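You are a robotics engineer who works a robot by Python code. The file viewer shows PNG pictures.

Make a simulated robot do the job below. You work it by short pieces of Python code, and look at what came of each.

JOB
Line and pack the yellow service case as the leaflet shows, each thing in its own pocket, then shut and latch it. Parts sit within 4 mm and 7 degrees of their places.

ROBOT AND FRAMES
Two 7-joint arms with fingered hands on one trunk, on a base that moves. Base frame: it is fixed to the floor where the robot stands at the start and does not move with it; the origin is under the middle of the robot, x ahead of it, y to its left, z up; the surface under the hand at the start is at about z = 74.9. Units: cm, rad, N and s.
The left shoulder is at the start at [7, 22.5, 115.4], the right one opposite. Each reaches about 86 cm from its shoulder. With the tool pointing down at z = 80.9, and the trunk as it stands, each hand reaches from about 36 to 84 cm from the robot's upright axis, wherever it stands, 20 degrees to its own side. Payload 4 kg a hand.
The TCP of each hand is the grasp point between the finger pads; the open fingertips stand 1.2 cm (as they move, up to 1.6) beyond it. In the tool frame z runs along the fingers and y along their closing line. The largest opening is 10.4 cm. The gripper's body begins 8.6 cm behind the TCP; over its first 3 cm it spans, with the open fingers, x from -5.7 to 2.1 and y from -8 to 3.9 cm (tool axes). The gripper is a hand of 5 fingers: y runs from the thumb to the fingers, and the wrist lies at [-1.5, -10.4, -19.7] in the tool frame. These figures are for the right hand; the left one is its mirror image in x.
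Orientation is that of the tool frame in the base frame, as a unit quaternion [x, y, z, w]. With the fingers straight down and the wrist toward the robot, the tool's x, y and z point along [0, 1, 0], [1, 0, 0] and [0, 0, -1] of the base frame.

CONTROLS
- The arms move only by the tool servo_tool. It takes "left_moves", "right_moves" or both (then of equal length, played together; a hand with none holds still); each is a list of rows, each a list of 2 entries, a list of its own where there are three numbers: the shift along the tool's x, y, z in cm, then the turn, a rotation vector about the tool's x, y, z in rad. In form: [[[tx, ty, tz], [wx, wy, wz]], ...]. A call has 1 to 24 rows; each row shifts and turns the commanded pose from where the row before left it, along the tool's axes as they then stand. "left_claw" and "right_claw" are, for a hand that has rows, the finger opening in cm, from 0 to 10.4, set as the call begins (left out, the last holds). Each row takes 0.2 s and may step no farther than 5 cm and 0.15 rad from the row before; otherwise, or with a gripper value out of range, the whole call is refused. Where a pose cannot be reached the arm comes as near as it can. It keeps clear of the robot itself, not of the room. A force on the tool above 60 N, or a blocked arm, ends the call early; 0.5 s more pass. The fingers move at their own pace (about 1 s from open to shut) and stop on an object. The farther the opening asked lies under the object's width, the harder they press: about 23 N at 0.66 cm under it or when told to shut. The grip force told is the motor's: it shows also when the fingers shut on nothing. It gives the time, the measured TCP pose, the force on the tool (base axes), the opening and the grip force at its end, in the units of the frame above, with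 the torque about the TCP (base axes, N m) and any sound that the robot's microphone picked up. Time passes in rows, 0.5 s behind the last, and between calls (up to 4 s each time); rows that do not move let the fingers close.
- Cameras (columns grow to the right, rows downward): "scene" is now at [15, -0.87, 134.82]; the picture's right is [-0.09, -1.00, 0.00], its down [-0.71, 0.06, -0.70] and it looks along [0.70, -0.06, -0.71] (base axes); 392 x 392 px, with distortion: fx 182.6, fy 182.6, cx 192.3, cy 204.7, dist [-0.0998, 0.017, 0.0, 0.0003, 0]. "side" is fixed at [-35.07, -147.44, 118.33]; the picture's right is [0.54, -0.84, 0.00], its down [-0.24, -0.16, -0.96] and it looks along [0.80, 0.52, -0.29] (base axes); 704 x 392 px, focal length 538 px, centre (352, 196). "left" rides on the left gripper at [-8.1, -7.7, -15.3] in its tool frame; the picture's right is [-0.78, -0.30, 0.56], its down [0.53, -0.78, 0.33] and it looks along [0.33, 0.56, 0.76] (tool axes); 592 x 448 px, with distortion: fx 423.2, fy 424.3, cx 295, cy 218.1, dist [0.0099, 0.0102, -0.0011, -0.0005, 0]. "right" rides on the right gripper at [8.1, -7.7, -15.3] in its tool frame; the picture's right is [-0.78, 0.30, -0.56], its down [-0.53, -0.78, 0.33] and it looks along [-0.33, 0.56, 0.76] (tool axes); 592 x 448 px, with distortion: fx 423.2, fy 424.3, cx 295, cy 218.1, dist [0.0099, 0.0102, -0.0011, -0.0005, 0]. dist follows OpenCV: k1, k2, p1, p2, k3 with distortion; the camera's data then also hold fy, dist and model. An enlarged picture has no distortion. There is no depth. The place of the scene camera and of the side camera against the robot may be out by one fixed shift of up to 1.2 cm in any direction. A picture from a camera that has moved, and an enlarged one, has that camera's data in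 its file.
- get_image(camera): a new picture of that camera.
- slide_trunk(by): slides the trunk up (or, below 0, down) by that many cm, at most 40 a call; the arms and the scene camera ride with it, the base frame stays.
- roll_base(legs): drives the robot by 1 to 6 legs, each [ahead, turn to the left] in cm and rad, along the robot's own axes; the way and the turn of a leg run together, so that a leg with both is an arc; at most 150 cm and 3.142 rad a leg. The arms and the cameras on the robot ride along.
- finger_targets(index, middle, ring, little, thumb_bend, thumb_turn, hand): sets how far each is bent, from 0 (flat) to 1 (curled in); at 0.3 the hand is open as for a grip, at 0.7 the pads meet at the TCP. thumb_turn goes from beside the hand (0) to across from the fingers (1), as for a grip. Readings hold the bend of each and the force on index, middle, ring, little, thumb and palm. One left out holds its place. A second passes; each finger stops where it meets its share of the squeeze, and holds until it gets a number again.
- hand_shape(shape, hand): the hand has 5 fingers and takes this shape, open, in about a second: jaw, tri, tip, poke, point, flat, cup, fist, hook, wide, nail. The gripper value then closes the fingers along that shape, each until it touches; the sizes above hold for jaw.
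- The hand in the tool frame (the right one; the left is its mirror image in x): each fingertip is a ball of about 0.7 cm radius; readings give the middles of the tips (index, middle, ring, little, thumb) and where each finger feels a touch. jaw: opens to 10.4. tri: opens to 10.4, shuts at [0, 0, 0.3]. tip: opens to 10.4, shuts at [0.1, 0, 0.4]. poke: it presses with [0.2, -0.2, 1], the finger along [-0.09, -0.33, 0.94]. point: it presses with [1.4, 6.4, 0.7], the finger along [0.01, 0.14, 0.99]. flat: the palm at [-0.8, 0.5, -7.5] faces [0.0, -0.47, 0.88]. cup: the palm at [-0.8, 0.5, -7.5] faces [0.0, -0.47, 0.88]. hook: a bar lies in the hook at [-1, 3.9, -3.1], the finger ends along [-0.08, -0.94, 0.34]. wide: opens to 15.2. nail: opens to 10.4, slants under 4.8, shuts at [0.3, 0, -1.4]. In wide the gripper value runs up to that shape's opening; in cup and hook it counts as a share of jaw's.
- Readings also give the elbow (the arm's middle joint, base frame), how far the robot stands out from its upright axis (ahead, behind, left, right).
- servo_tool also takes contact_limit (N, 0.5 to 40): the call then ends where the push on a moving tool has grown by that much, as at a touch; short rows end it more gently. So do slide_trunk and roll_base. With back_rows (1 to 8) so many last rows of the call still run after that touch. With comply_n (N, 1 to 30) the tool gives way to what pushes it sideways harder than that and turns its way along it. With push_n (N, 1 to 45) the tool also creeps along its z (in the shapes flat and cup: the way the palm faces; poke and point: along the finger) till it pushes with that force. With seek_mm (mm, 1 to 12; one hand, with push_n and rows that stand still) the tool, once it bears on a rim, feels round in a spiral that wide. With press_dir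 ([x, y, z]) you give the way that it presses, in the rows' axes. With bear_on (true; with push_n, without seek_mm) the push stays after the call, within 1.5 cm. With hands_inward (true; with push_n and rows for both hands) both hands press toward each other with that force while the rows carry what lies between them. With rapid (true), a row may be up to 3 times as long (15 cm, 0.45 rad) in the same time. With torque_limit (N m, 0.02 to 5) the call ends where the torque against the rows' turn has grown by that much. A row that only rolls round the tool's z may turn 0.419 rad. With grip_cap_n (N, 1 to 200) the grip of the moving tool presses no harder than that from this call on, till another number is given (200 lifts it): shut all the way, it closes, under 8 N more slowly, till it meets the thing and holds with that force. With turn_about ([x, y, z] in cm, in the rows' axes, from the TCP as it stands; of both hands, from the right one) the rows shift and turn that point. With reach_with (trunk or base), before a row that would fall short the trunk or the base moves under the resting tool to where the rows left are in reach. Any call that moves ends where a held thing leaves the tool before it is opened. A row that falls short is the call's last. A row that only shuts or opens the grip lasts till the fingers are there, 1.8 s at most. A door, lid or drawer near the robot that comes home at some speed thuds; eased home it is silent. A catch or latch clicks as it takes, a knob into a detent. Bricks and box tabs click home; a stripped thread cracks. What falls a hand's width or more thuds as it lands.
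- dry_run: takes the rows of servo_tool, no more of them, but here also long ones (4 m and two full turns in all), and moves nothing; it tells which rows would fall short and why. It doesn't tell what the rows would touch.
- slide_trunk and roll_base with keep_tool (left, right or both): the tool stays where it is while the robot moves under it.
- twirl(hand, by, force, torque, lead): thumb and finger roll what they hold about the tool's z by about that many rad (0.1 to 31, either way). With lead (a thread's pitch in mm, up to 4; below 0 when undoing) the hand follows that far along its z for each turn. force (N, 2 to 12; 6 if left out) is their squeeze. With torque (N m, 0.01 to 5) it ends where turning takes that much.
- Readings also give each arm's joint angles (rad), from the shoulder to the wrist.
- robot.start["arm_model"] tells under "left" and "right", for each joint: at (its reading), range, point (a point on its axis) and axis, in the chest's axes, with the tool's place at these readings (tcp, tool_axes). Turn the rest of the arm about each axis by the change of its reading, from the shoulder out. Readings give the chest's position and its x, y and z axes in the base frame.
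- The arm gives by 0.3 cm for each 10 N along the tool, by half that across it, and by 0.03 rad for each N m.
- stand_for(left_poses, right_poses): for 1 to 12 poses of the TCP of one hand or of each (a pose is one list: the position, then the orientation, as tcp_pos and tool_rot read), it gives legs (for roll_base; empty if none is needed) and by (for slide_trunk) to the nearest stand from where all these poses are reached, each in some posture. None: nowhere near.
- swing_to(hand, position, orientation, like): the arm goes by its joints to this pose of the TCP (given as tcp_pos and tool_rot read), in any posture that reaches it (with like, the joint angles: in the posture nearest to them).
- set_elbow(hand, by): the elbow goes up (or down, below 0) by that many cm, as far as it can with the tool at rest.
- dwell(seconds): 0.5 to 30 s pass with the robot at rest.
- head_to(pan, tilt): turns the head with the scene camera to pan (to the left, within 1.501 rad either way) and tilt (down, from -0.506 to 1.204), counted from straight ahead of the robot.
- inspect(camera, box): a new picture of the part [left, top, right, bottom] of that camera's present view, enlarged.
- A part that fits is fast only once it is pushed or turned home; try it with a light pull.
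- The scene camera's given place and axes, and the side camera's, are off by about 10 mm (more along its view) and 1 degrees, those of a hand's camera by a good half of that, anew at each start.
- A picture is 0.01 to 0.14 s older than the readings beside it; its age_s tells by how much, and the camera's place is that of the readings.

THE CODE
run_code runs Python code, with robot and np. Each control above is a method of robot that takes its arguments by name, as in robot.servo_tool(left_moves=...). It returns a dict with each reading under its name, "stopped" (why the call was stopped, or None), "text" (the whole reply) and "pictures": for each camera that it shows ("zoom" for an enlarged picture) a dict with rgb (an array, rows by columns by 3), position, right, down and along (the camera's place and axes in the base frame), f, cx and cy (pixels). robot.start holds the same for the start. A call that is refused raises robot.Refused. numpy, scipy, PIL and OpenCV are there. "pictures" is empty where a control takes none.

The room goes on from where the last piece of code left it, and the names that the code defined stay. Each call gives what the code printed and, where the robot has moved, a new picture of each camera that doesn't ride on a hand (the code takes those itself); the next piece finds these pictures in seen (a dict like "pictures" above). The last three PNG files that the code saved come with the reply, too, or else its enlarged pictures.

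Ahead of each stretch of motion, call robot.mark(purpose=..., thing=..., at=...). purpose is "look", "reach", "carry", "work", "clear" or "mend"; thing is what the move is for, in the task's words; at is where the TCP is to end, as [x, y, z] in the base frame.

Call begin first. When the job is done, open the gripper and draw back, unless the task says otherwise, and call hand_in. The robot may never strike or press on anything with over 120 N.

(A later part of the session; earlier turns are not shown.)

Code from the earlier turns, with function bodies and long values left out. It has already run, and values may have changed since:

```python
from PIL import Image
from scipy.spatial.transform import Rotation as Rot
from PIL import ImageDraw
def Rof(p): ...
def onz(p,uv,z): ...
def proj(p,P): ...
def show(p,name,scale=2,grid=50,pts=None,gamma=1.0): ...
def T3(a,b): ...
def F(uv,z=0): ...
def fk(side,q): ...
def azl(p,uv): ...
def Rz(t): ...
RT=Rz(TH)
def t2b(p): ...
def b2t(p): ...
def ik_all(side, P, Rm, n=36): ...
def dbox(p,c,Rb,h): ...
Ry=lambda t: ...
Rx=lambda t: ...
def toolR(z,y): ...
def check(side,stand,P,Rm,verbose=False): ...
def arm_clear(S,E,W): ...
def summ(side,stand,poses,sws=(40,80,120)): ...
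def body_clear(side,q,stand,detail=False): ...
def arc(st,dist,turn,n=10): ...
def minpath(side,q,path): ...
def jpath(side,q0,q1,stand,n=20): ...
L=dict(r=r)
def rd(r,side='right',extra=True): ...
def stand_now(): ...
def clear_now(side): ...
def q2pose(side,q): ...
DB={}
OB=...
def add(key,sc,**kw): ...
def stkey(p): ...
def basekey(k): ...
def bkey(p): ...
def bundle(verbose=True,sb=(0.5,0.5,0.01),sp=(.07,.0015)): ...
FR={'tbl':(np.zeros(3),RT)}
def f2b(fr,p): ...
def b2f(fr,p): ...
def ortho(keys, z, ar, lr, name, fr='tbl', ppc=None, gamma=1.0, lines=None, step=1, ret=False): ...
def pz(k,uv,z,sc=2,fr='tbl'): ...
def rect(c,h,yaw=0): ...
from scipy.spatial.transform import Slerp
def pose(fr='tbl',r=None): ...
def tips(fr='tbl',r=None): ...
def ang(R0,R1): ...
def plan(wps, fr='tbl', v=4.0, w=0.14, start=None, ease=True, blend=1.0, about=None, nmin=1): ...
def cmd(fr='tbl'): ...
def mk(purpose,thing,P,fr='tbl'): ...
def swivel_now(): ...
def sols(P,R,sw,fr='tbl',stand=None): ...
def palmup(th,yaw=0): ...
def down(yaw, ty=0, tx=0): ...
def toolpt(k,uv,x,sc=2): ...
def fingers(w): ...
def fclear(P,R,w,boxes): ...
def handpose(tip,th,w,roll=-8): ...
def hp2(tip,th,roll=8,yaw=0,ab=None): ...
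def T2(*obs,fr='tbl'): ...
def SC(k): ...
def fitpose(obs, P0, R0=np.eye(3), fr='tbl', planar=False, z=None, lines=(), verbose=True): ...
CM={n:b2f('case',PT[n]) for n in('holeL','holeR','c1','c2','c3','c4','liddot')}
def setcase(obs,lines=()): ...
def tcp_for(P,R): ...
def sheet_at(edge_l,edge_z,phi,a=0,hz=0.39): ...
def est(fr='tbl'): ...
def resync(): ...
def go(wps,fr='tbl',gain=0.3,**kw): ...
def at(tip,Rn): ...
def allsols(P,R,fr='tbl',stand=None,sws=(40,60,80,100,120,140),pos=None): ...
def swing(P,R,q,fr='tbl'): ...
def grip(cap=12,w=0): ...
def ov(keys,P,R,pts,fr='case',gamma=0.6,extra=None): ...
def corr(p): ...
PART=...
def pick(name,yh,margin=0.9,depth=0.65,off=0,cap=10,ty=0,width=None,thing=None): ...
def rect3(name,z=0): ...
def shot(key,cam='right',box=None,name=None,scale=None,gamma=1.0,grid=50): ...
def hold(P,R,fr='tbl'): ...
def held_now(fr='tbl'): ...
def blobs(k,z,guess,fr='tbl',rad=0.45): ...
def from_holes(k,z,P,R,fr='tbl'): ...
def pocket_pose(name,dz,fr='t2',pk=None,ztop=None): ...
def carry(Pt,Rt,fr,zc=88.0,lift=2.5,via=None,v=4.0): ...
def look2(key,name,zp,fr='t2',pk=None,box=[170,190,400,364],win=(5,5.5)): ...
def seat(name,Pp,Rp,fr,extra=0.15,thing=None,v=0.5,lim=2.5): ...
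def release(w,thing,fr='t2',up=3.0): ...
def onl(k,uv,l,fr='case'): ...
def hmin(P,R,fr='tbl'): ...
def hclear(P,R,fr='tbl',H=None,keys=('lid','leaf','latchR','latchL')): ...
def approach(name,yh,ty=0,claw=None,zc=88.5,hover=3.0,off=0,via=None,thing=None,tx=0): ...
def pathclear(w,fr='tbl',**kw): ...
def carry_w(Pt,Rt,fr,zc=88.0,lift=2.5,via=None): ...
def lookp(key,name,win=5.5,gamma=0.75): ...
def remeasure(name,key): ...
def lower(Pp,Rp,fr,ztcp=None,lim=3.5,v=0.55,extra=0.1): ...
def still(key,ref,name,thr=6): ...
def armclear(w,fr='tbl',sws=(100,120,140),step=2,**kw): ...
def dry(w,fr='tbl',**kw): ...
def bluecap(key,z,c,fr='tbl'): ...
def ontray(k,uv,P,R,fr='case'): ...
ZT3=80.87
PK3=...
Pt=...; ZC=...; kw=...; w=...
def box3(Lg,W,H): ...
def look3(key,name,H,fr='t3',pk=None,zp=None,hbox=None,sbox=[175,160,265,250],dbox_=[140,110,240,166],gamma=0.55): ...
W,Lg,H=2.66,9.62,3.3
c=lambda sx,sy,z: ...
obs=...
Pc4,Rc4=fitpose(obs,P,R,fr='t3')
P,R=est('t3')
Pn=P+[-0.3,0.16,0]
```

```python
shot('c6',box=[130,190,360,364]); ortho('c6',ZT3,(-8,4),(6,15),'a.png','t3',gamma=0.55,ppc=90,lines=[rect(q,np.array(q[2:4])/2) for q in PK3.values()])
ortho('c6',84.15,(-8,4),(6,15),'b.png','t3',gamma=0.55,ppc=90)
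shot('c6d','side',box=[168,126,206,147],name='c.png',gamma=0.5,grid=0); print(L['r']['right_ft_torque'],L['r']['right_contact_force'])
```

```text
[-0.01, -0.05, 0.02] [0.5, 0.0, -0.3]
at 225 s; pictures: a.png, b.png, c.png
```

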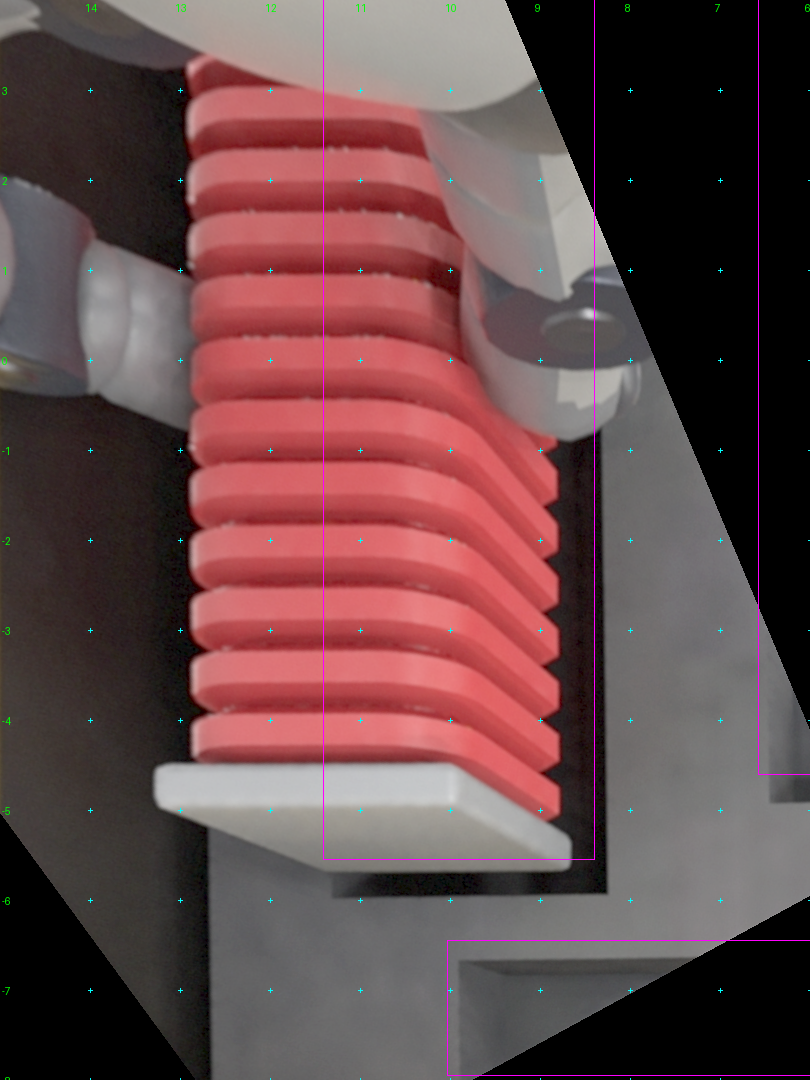

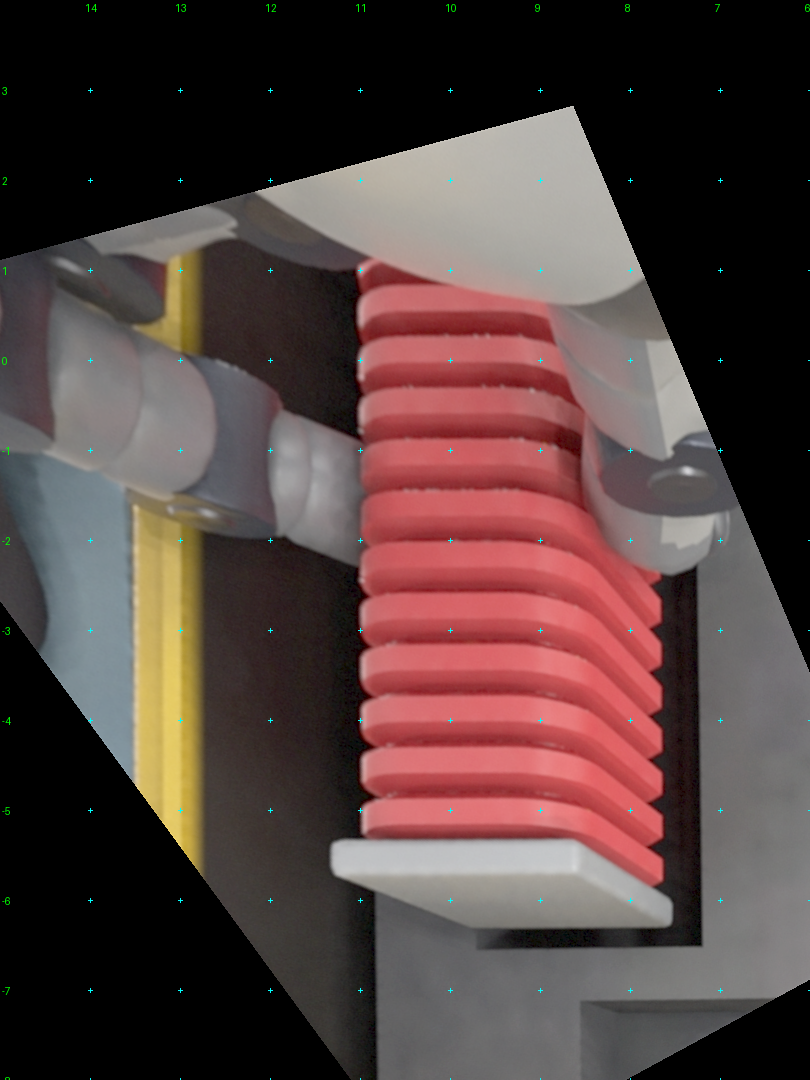

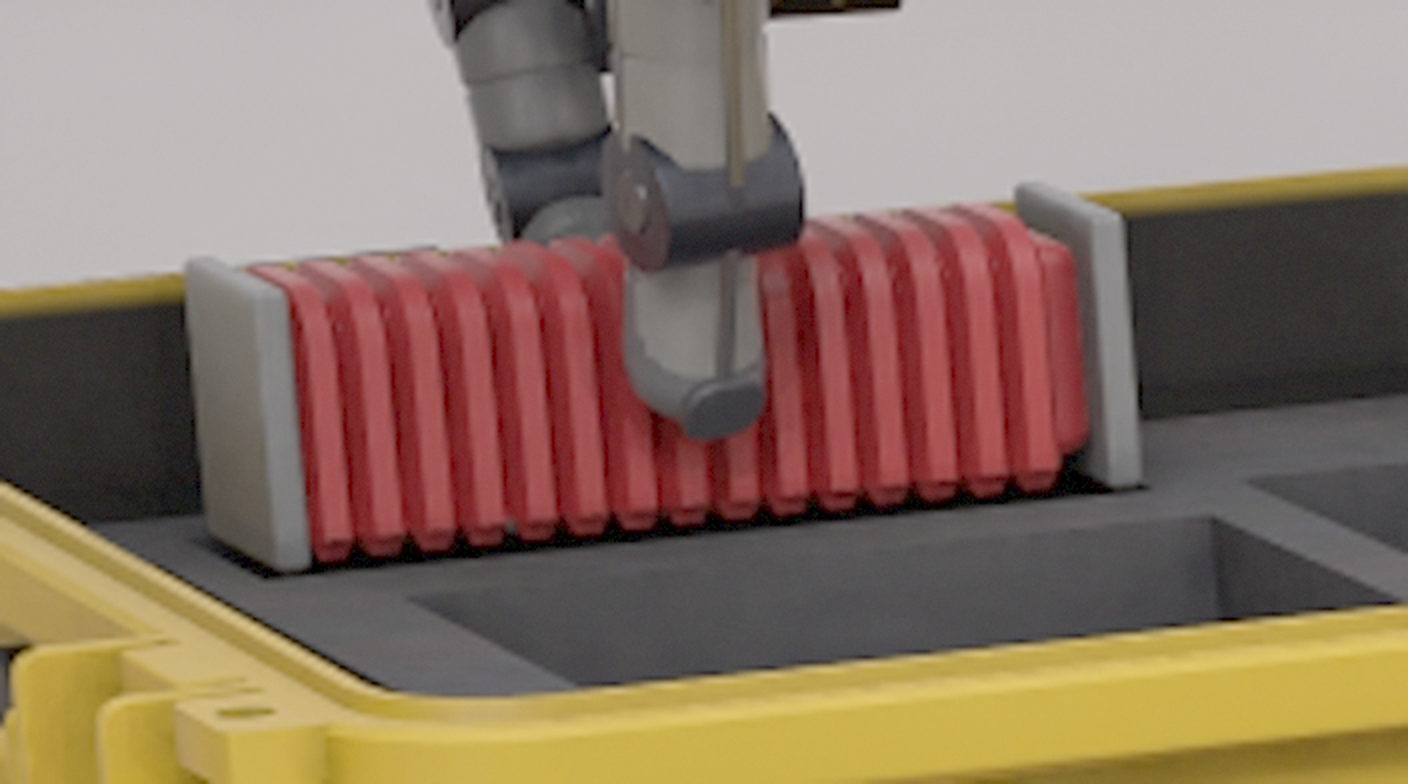

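```python
P,R=est('t3'); Pn=P+[-0.03,-0.19,0]; Rn=Rz(np.radians(0.6))@R
r=go([(Pn+[0,0,0.05],Rn),(Pn-[0,0,1.5],Rn)],fr='t3',v=[0.2,0.45],contact_limit=3,blend=0.2); dz=P[2]-est('t3')[0][2]; print('went down',dz)
shot('c7',box=[130,190,360,364]); ortho('c7',ZT3,(-8,4),(6,15),'a.png','t3',gamma=0.55,ppc=90,lines=[rect(q,np.array(q[2:4])/2) for q in PK3.values()])
shot('c7d','side',box=[168,126,206,147],name='c.png',gamma=0.5,grid=0)
```

```text
t 226.8 stop stopped in row 6 (right hand): the force on the tool changed by as much as was asked; the commanded pose now lies on the row's line, as far along as the tool got | tcp [94.77 13.12 82.29] tbl [85.03 43.85 82.29] F [-0.7, -2.2, 1.2] T [0.05, -0.04, -0.02] w 2.05 gf 12.3
   q [1.443, 1.412, -1.993, 1.485, 2.032, -0.429, -0.628] elb [ 74.98   9.35 118.12] chest [24.44, 10.72, 119.84] ff [14.5, 0.0, 0.0, 0.0, 12.2, 0.1] clear {'lid': (15.8, 8.5), 'table': (23.7, 6.3), 'case': (15.2, -2.2), 'stack': (23.7, 3.6)}
   right_touch [[0.09, 1.34, 0.5], None, None, None, [0.07, -1.49, 0.28]]
   rows 6 t3 [-0.89  9.93 82.29] err [0.02 0.07 0.32] rot err [ 0.02 -0.11  0.34]
went down 1.1799999999999926
at 227 s; pictures: scene, side, a.png, c.png
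```

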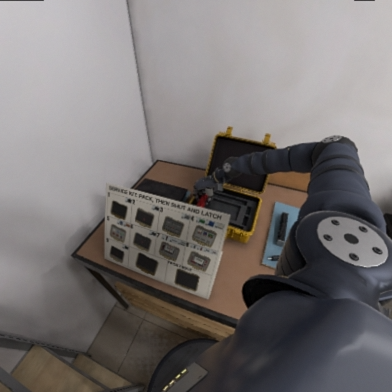

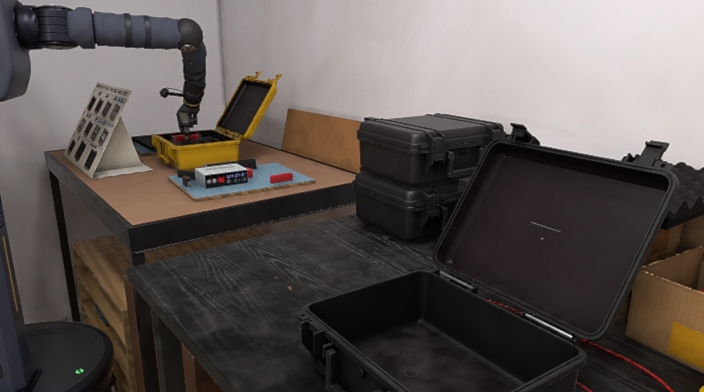

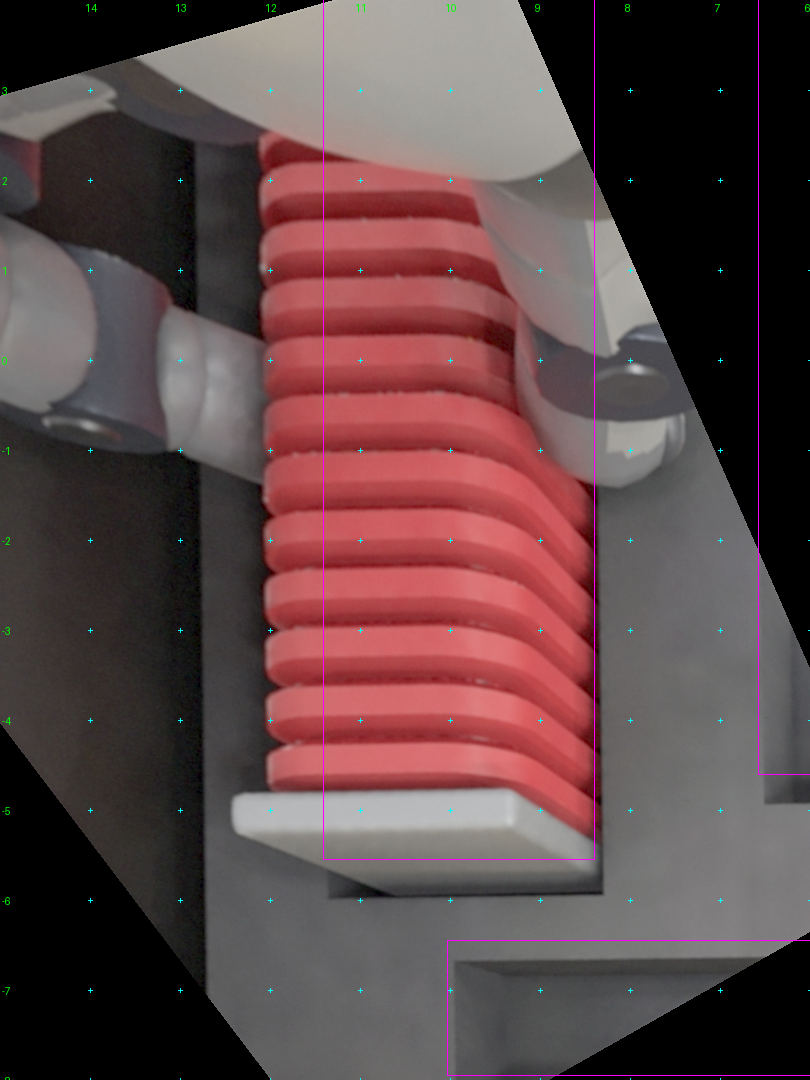

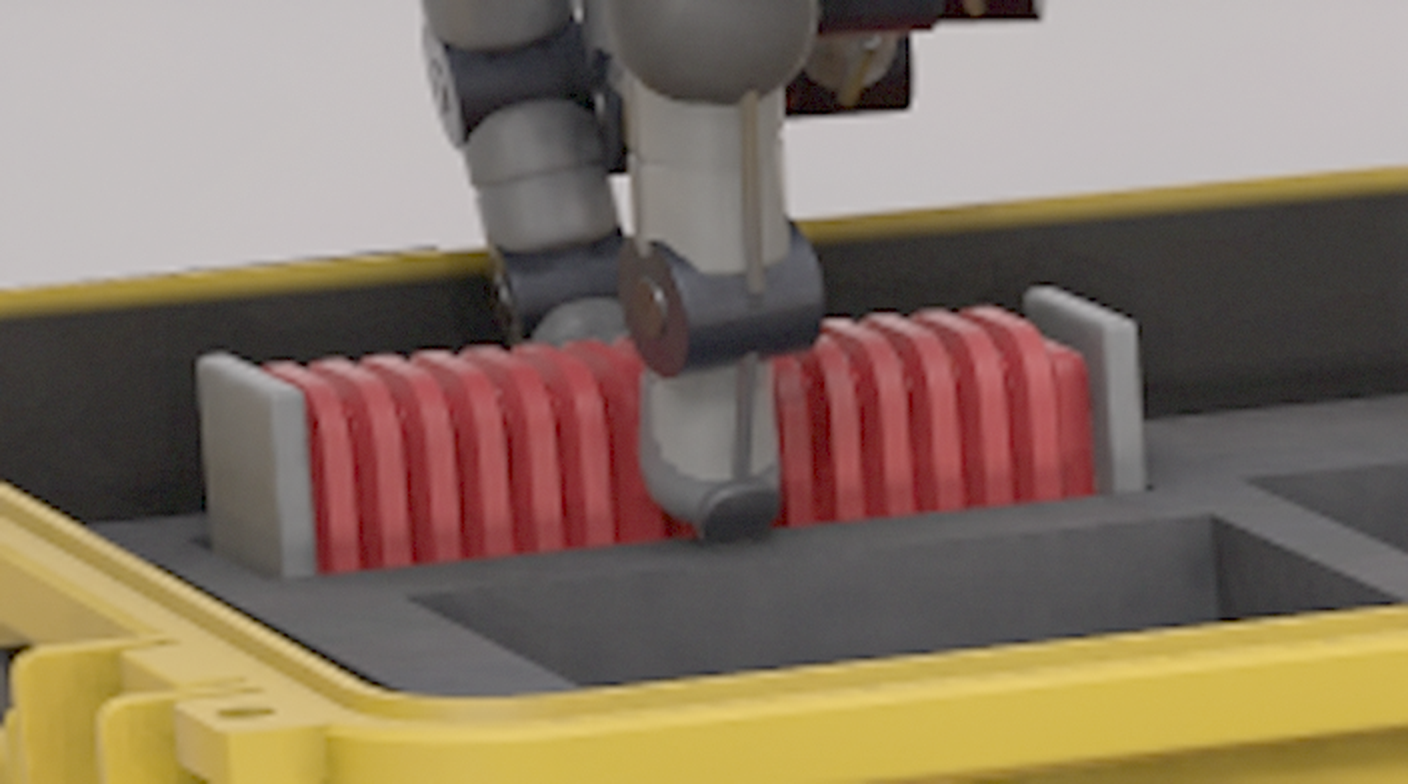

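```python
P,R=est('t3'); mk('clear','red coil',P+[0,-0.2,4],'t3')
go([(P+[0.03,-0.08,0.33],R)],fr='t3',v=0.4,quiet=True)
P,R=est('t3'); go([(P+[0,-0.08,1.2],R),(P+[0,-0.3,3.8],R)],fr='t3',claw=2.8,pre=1,v=[0.8,1.5],quiet=True)
shot('c8',name='a.png',gamma=0.6); shot('c8d','side',box=[168,126,206,147],name='c.png',gamma=0.5,grid=0)
p=PART['black']
for y in (85.4,-94.6):
    print(y,hmin([*p['c'],78.5],down(y))); allsols(np.array([*p['c'],78.5]),down(y),sws=(60,80,100,120,140),pos=False)
print(hmin([7.15,0,82.3],down(0),'t3')); allsols(np.array([7.15,0,82.3]),down(0),'t3',sws=(40,60,80,100,120,140),pos=False)
print(hmin([7.15,0,82.3],down(180),'t3')); allsols(np.array([7.15,0,82.3]),down(180),'t3',sws=(40,60,80,100,120,140),pos=False)
```

```text
t 227.3 stop None | tcp [94.76 13.19 82.57] tbl [85.   43.92 82.57] F [0.2, -0.3, -0.4] T [0.0, 0.0, 0.05] w 2.05 gf 11.9
   right_touch [[0.06, 1.27, 0.44], None, None, None, [0.07, -1.41, 0.27]]
   rows 1 t3 [-0.93  9.99 82.57] err [-0.07  0.14 -0.05] rot err [ 0.   -0.    0.11]
t 229.6 stop None | tcp [94.65 12.84 86.38] tbl [85.01 43.55 86.38] F [-0.2, 0.6, -0.5] T [0.0, -0.02, -0.01] w 2.82 gf 0.0
   rows 6 t3 [-0.89  9.62 86.38] err [-0.01  0.03 -0.02] rot err [ 0.   -0.    0.08]
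85.4 {'lid': (8.2, 5), 'leaf': (29.1, 6), 'latchR': (25.4, 4), 'latchL': (37.6, 5)}
[86.15  7.83 78.5 ] d=52.3
     60 19.8 [-0.71  0.65  1.09  1.36  1.54 -1.39 -1.36]
     60 19.8 [ 2.43  2.49 -2.05  1.36  1.54 -1.39 -1.36]
     80 19.8 [-0.95  0.76  0.97  1.36  1.81 -1.16 -1.38]
     80 19.8 [ 2.19  2.38 -2.17  1.36  1.81 -1.16 -1.38]
     100 19.8 [ 1.94  2.26 -2.26  1.36  2.13 -0.96 -1.48]
     120 19.8 [ 1.67  2.11 -2.31  1.36  2.53 -0.79 -1.68]
-94.6 {'lid': (4.9, 6), 'leaf': (22.3, 7), 'latchR': (15.7, 6), 'latchL': (27.8, 6)}
[86.15  7.83 78.5 ] d=47.8
     80 11.4 [-0.66  0.99  0.52  1.58  0.74 -1.91  2.51]
     100 11.4 [-0.91  1.2   0.5   1.58  1.02 -1.71  2.68]
     120 11.4 [ 1.69  1.74 -2.37  1.58  1.26 -1.48  2.79]
     140 11.4 [-0.07  1.72 -0.88  1.58  1.49 -1.23  2.84]
{'lid': (-0.6, 1), 'leaf': (17.6, 7), 'latchR': (17.7, 4), 'latchL': (18.9, 4)}
[ 7.15  0.   82.3 ] d=46.1
     40 7.5 [ 0.    0.68  0.35  1.66  0.13 -1.49  0.95]
     60 9.6 [-0.09  0.92  0.17  1.66  0.33 -1.43  1.21]
     80 11.2 [-0.12  1.17 -0.05  1.66  0.51 -1.32  1.45]
     100 12.4 [ 0.16  1.41 -0.57  1.66  0.67 -1.17  1.69]
     140 13.4 [-0.92  1.97  0.05  1.66  0.87 -0.8   2.14]
{'lid': (-0.1, 3), 'leaf': (25.1, 5), 'latchR': (8.4, 6), 'latchL': (9.5, 7)}
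[ 7.15  0.   82.3 ] d=65.3
at 230 s; pictures: scene, side, a.png, c.png
```

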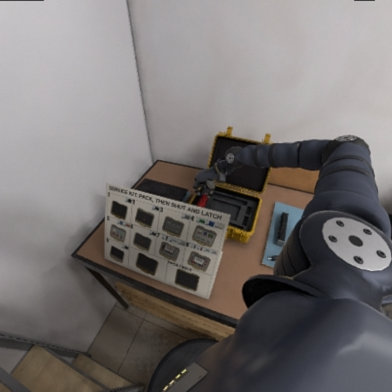

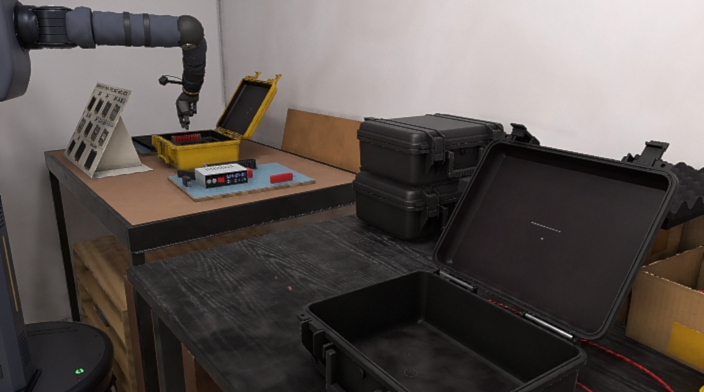

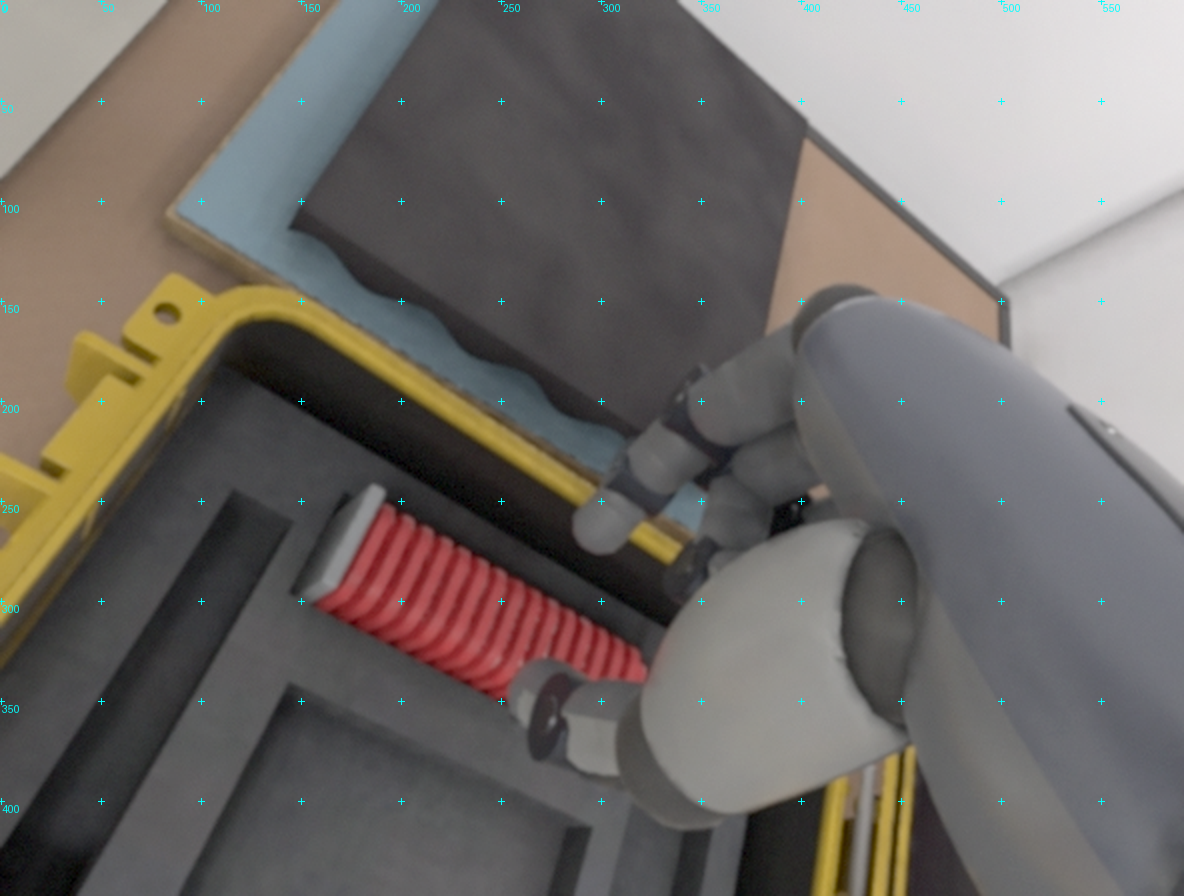

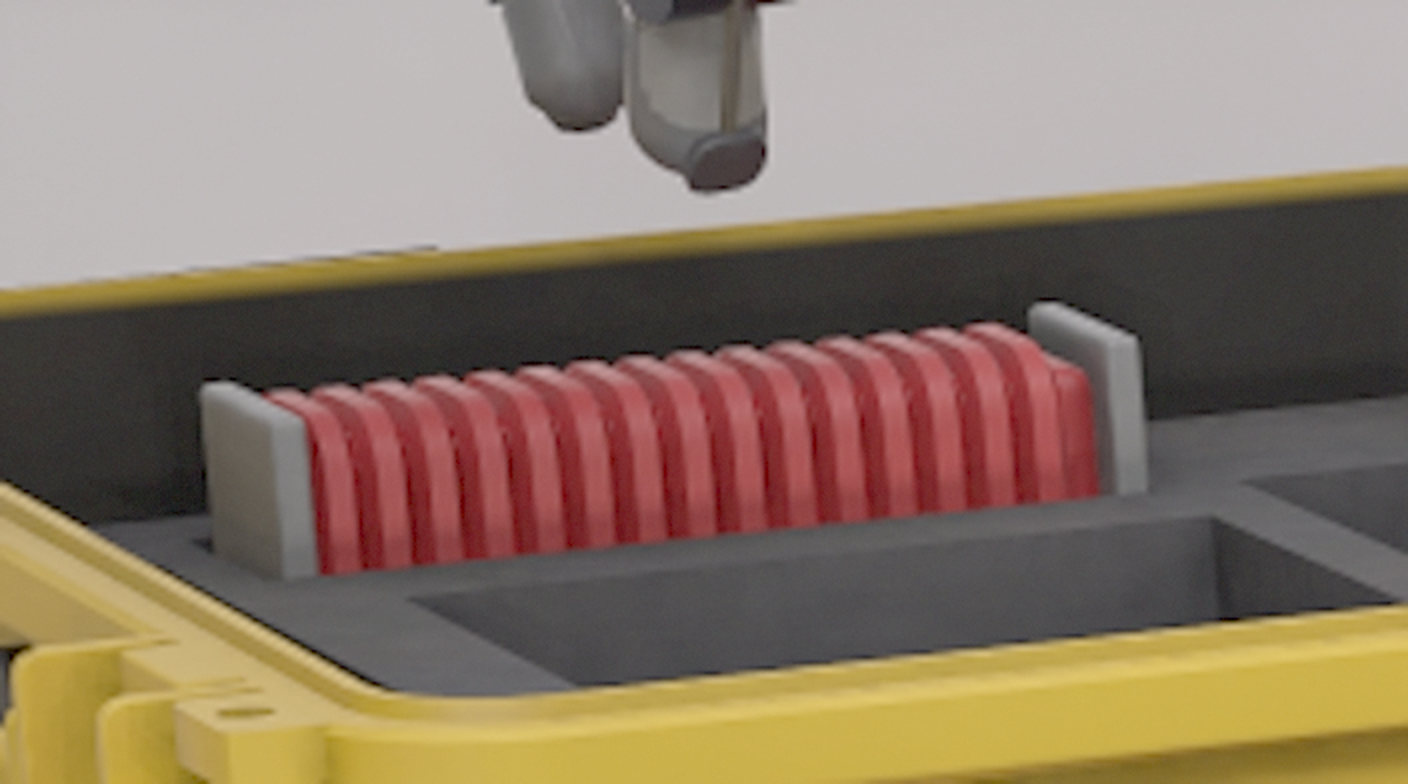

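```python
X7=onz(corr(DB['lfB']),(215/2.5,300/2.5),88.5); print(b2t(X7))
best=[]
for k,p_ in DB.items():
    try:
        q=corr(p_); c=(X7-q['position'])@Rof(q).T
        if c[2]<=0: continue
        uv=proj(q,X7)[0]; h,w_=q['rgb'].shape[:2]
        if 20<uv[0]<w_-20 and 20<uv[1]<h-20 and b2t(q['position'])[0]<56: best.append((round(q['f']/c[2],1),k,np.round(uv)))
    except Exception as e: pass
best.sort(key=lambda x:-x[0]); print(best[:8])
for (s,k,uv),n in zip(best[:3],'abc'):
    r_=int(6*s); a=DB[k]['rgb'][max(0,int(uv[1])-r_):int(uv[1])+r_,max(0,int(uv[0])-r_):int(uv[0])+r_]; Image.fromarray((255*(a/255.)**0.6).astype(np.uint8)).resize((1000,int(1000*a.shape[0]/a.shape[1])),Image.LANCZOS).save(n+'.png')
```

```text
[54.55 44.44 88.5 ]
[(17.4, 'lfB', array([ 86., 120.])), (15.9, 'lfA', array([245., 174.])), (13.6, 'S2stack', array([109., 359.])), (13.1, 'd19', array([ 23., 249.])), (11.9, 's4b', array([276., 366.])), (9.9, 'zd3', array([280., 187.])), (8.8, 'S2leaf', array([197., 214.])), (7.9, 'lf2', array([243., 228.]))]
at 230 s; pictures: a.png, b.png, c.png
```

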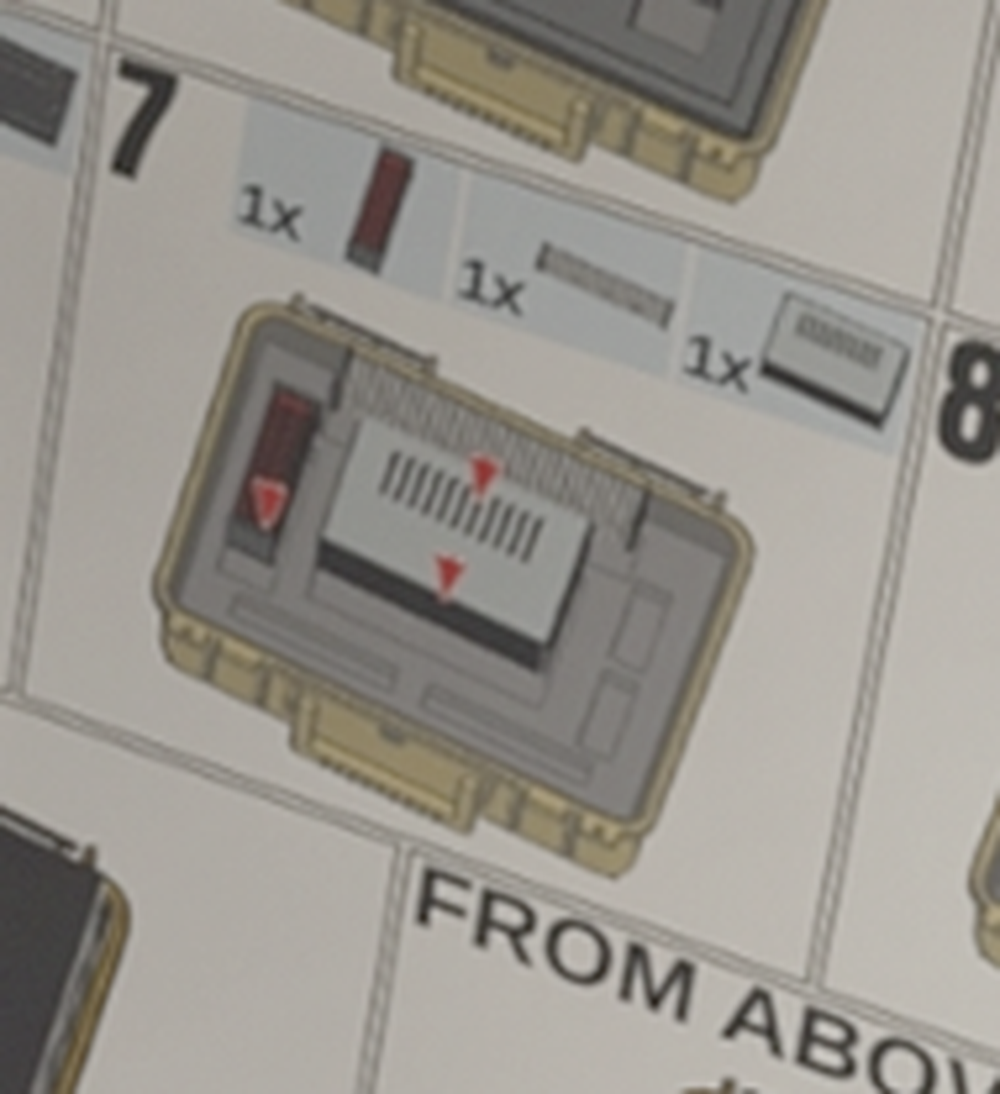

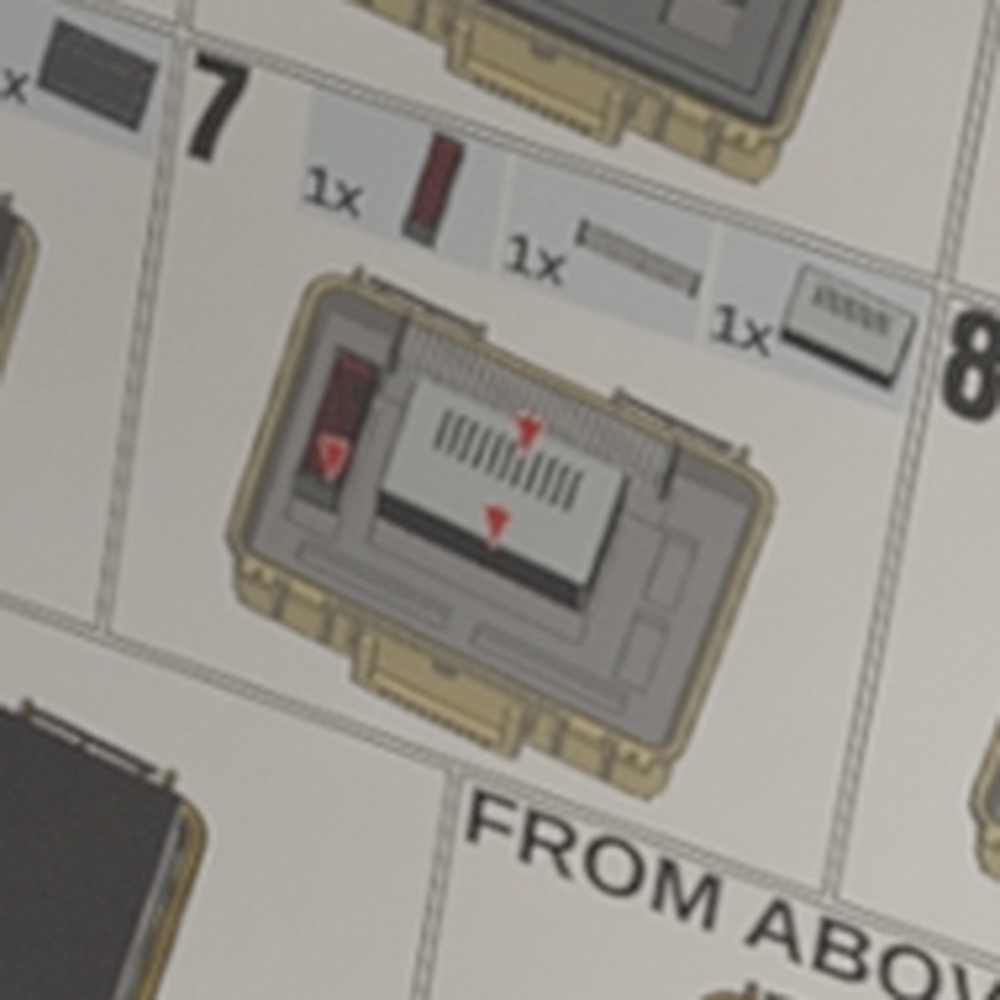

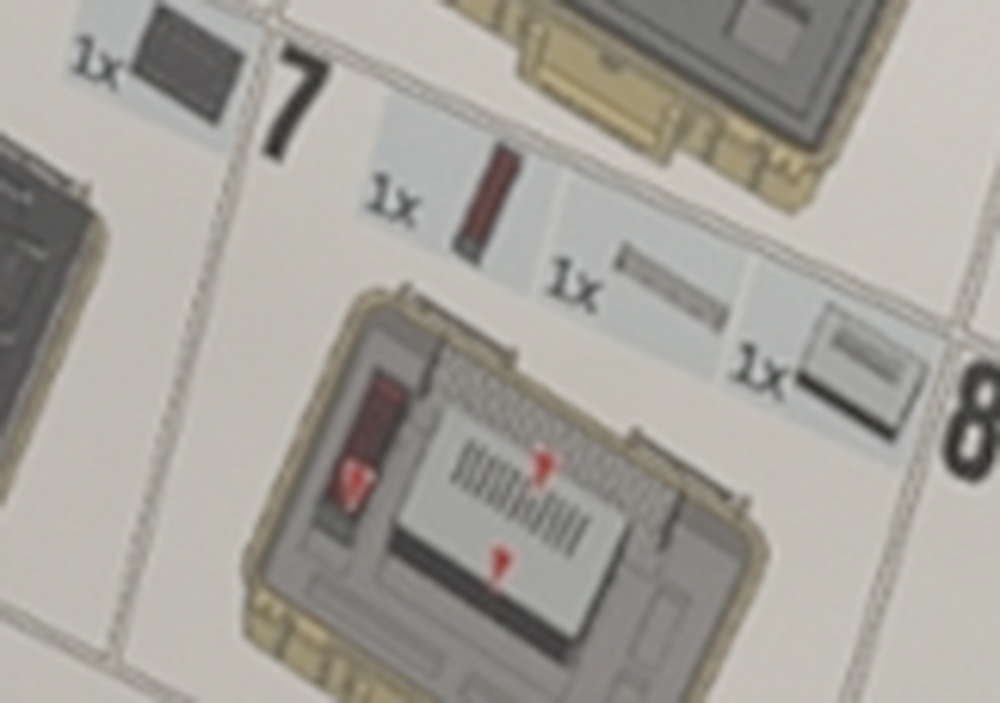

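```python
def pick(name,yh,margin=0.9,depth=0.65,off=0,cap=10,ty=0,width=None,thing=None,tx=0,xoff=0,up=2.2):
    p=PART[name]; R=down(yh,ty,tx); ax=Rz(np.radians(p['hd']))@[1,0,0]
    P=np.array([*p['c'],p['top']-depth])+ax*off-R@[xoff,0,0.33]
    mk('reach',thing or name+' block',P)
    r=go([(P+[0,0,up],R),(P,R)],claw=(width or p['W'])+margin,v=[1.5,0.7],contact_limit=3,quiet=True)
    if r['stopped']: print('STOPPED',r['right_finger forces'],r.get('right_touch')); return False
    r=grip(cap)
    hold(np.array([*p['c'],p['top']]),Rz(np.radians(p['hd']-90))); L['part']=name
    return True
p=PART['black']; p['top']=79.15; p['W']=2.7
w=approach('black',p['hd']+90,0,via=(85.5,19),hover=3.8,thing='black coil',tx=-5,zc=89); w[0]=(np.array(w[0][0])+[1,-4,0],w[0][1]); kw=dict(v=[2.5,4.2,4.2,2.5],blend=0.8); print(pathclear(w,**kw))
go(w,claw=3.6,**kw); print(swivel_now()); shot('k1',name='a.png',gamma=0.6)
ortho('k1',79.15,(76,97),(1,14),'b.png',ppc=52,gamma=0.6,lines=[rect(p['c'],np.array([p['L'],p['W']])/2,p['hd'])]); shot('k1d','side',box=[195,145,265,184],name='c.png',gamma=0.5,grid=0)
```

```text
(12, {'lid': (9.5, 5), 'leaf': (9.5, 6), 'latchR': (17.6, 4), 'latchL': (19.3, 4)})
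t 232.5 stop None | tcp [ 83.75 -21.2   83.41] tbl [86.04  7.82 83.41] F [0.5, 0.4, -0.2] T [-0.05, -0.01, 0.02] w 3.48 gf 0.0
   q [1.819, 2.295, -2.103, 1.429, 2.244, -1.012, -1.504] elb [ 58.66 -12.68 113.29] chest [24.48, 10.8, 119.49] ff [0.0, 0.1, 0.0, 0.0, 0.0, 0.0] clear {'table': (23.9, 7.2), 'case': (27.0, 7.1)}
   rows 12 tbl [86.04  7.82 83.41] err [-0.11  0.02  0.13] rot err [ 0.05 -0.1   0.11]
(99.39335749537148, 50.98354118004038)
at 233 s; pictures: scene, side, a.png, b.png, c.png
```

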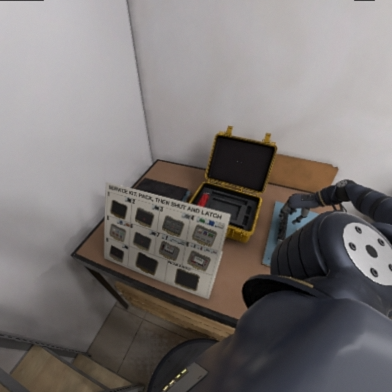

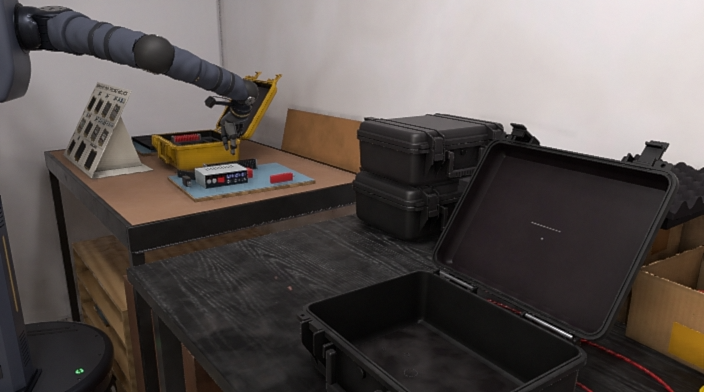

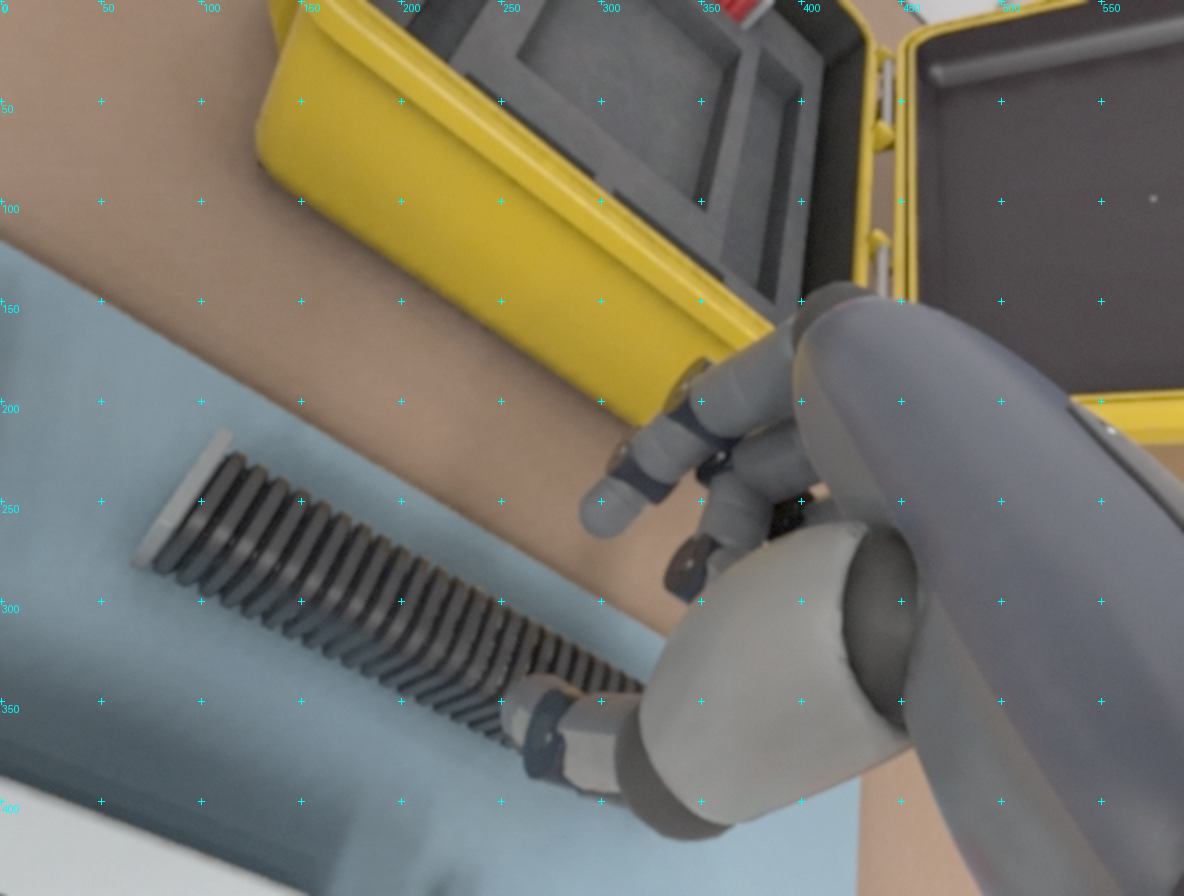

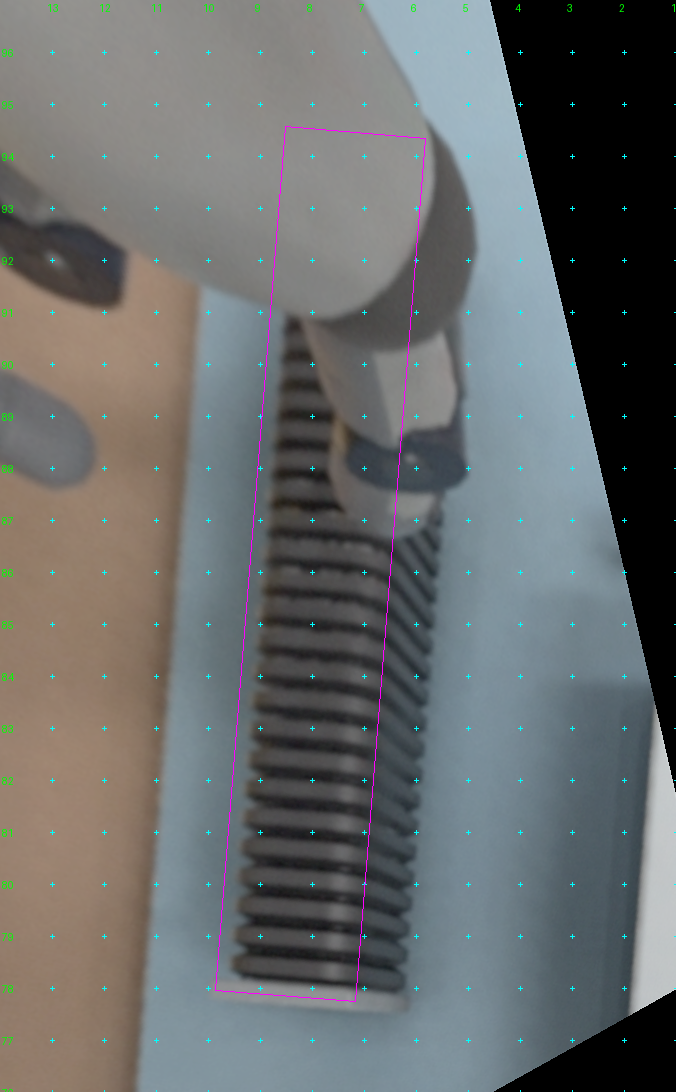

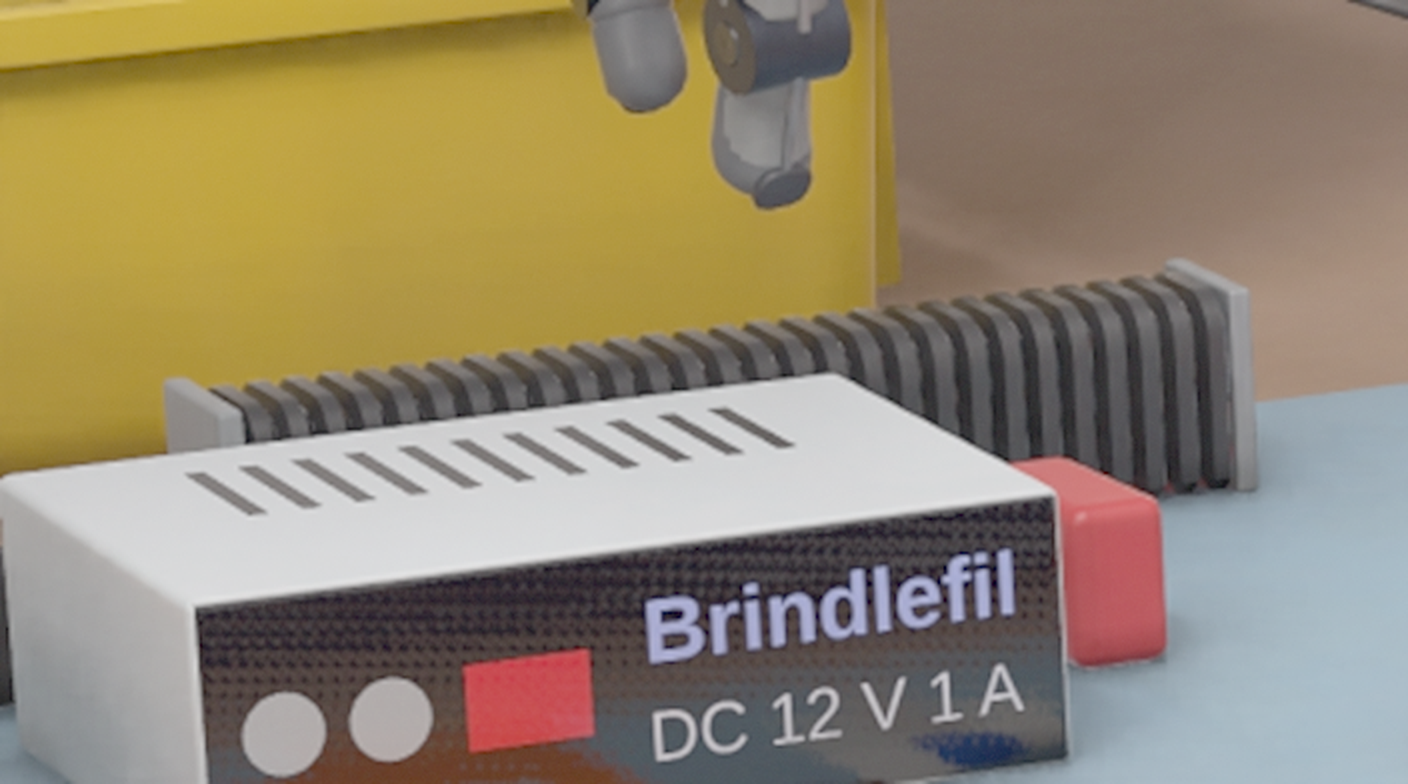

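```python
p=PART['black']; p['c']=(86.02,7.82)
assert still('k2','k1','black')
ok=pick('black',p['hd']+90,margin=0.9,depth=0.8,cap=14,thing='black coil',tx=-5)
if ok:
    shot('k3'); ortho('k3',79.15,(76,90),(2,13),'b.png',ppc=70,gamma=0.6,lines=[rect(p['c'],np.array([p['L'],p['W']])/2,p['hd'])])
    Pp=np.array([7.05,0,ZC+2.0]); Rp=Rz(np.radians(180)); Pt,Rt=tcp_for(Pp,Rp); print(Pt,Rt)
    P,R=est(); Pe=b2t(f2b('t3',Pt)); Re=RT.T@FR['t3'][1]@Rt; sl=Slerp([0,1],Rot.from_matrix([R,Re]))
    w=[(P+[0,0,4],R),([85.5,9,88.2],sl(0.2).as_matrix()),([88,26,88.5],sl(0.8).as_matrix()),([Pe[0]-0.8,Pe[1],87.8],Re),(Pe,Re)]
    kw=dict(v=[1.3,2.5,3,2.5,1.8],w=0.11,blend=0.9); print(pathclear(w,**kw)); armclear(w,sws=(20,40,60,100,120),step=3,**kw); dry(w,**kw)
    rows,ps=plan(w,start=est(),**kw)
    def heldpts(P,R,H): p_,Rh=L['held']; q=PART[L['part']]; return P+(p_+box3(q['L'],q['W'],H)@Rh.T)@R.T
    print([ (round(float(dbox(heldpts(P,R,3.37),*OB['lid']).min()),1),round(float(dbox(heldpts(P,R,3.37),*OB['case']).min()),1)) for P,R in ps])
```

```text
still? 0.999
t 234.8 stop None | tcp [ 83.85 -21.18  78.73] tbl [86.12  7.87 78.73] F [-0.3, 1.2, 0.3] T [0.01, -0.02, 0.01] w 3.48 gf 0.1
   rows 6 tbl [86.12  7.87 78.73] err [0.11 0.08 0.05] rot err [ 0.05 -0.1   0.11]
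t 236.1 stop None | tcp [ 83.85 -21.23  78.69] tbl [86.14  7.83 78.69] F [-0.4, -0.4, 0.8] T [-0.03, 0.0, 0.0] w 2.36 gf 13.8
   q [1.948, 2.283, -2.257, 1.335, 2.238, -0.981, -1.585] elb [ 59.43 -11.96 110.92] chest [24.49, 10.8, 119.48] ff [12.3, 0.1, 0.0, 0.1, 12.3, 0.1] clear {'lid': (24.4, 8.8), 'table': (19.1, 2.4), 'case': (24.3, 6.3)}
   right_touch [[0.03, 1.41, 0.25], None, None, None, [0.02, -1.32, 0.38]]
   tips [[-0.02, 1.83, 0.46], [-0.78, -0.24, -5.25], [-2.47, -0.68, -6.01], [-3.61, -0.66, -6.6], [-0.01, -1.81, 0.3]]
[ 7.05 -0.03 84.44] [[-0.    1.    0.09]
 [ 1.    0.   -0.  ]
 [-0.    0.09 -1.  ]]
Traceback (most recent call last):
  File "code142", line 9, in <module>
    kw=dict(v=[1.3,2.5,3,2.5,1.8],w=0.11,blend=0.9); print(pathclear(w,**kw)); armclear(w,sws=(20,40,60,100,120),step=3,**kw); dry(w,**kw)
                                                           ~~~~~~~~~^^^^^^^^
TypeError: pathclear() got multiple values for argument 'w'
at 236 s; pictures: scene, side, b.png
```

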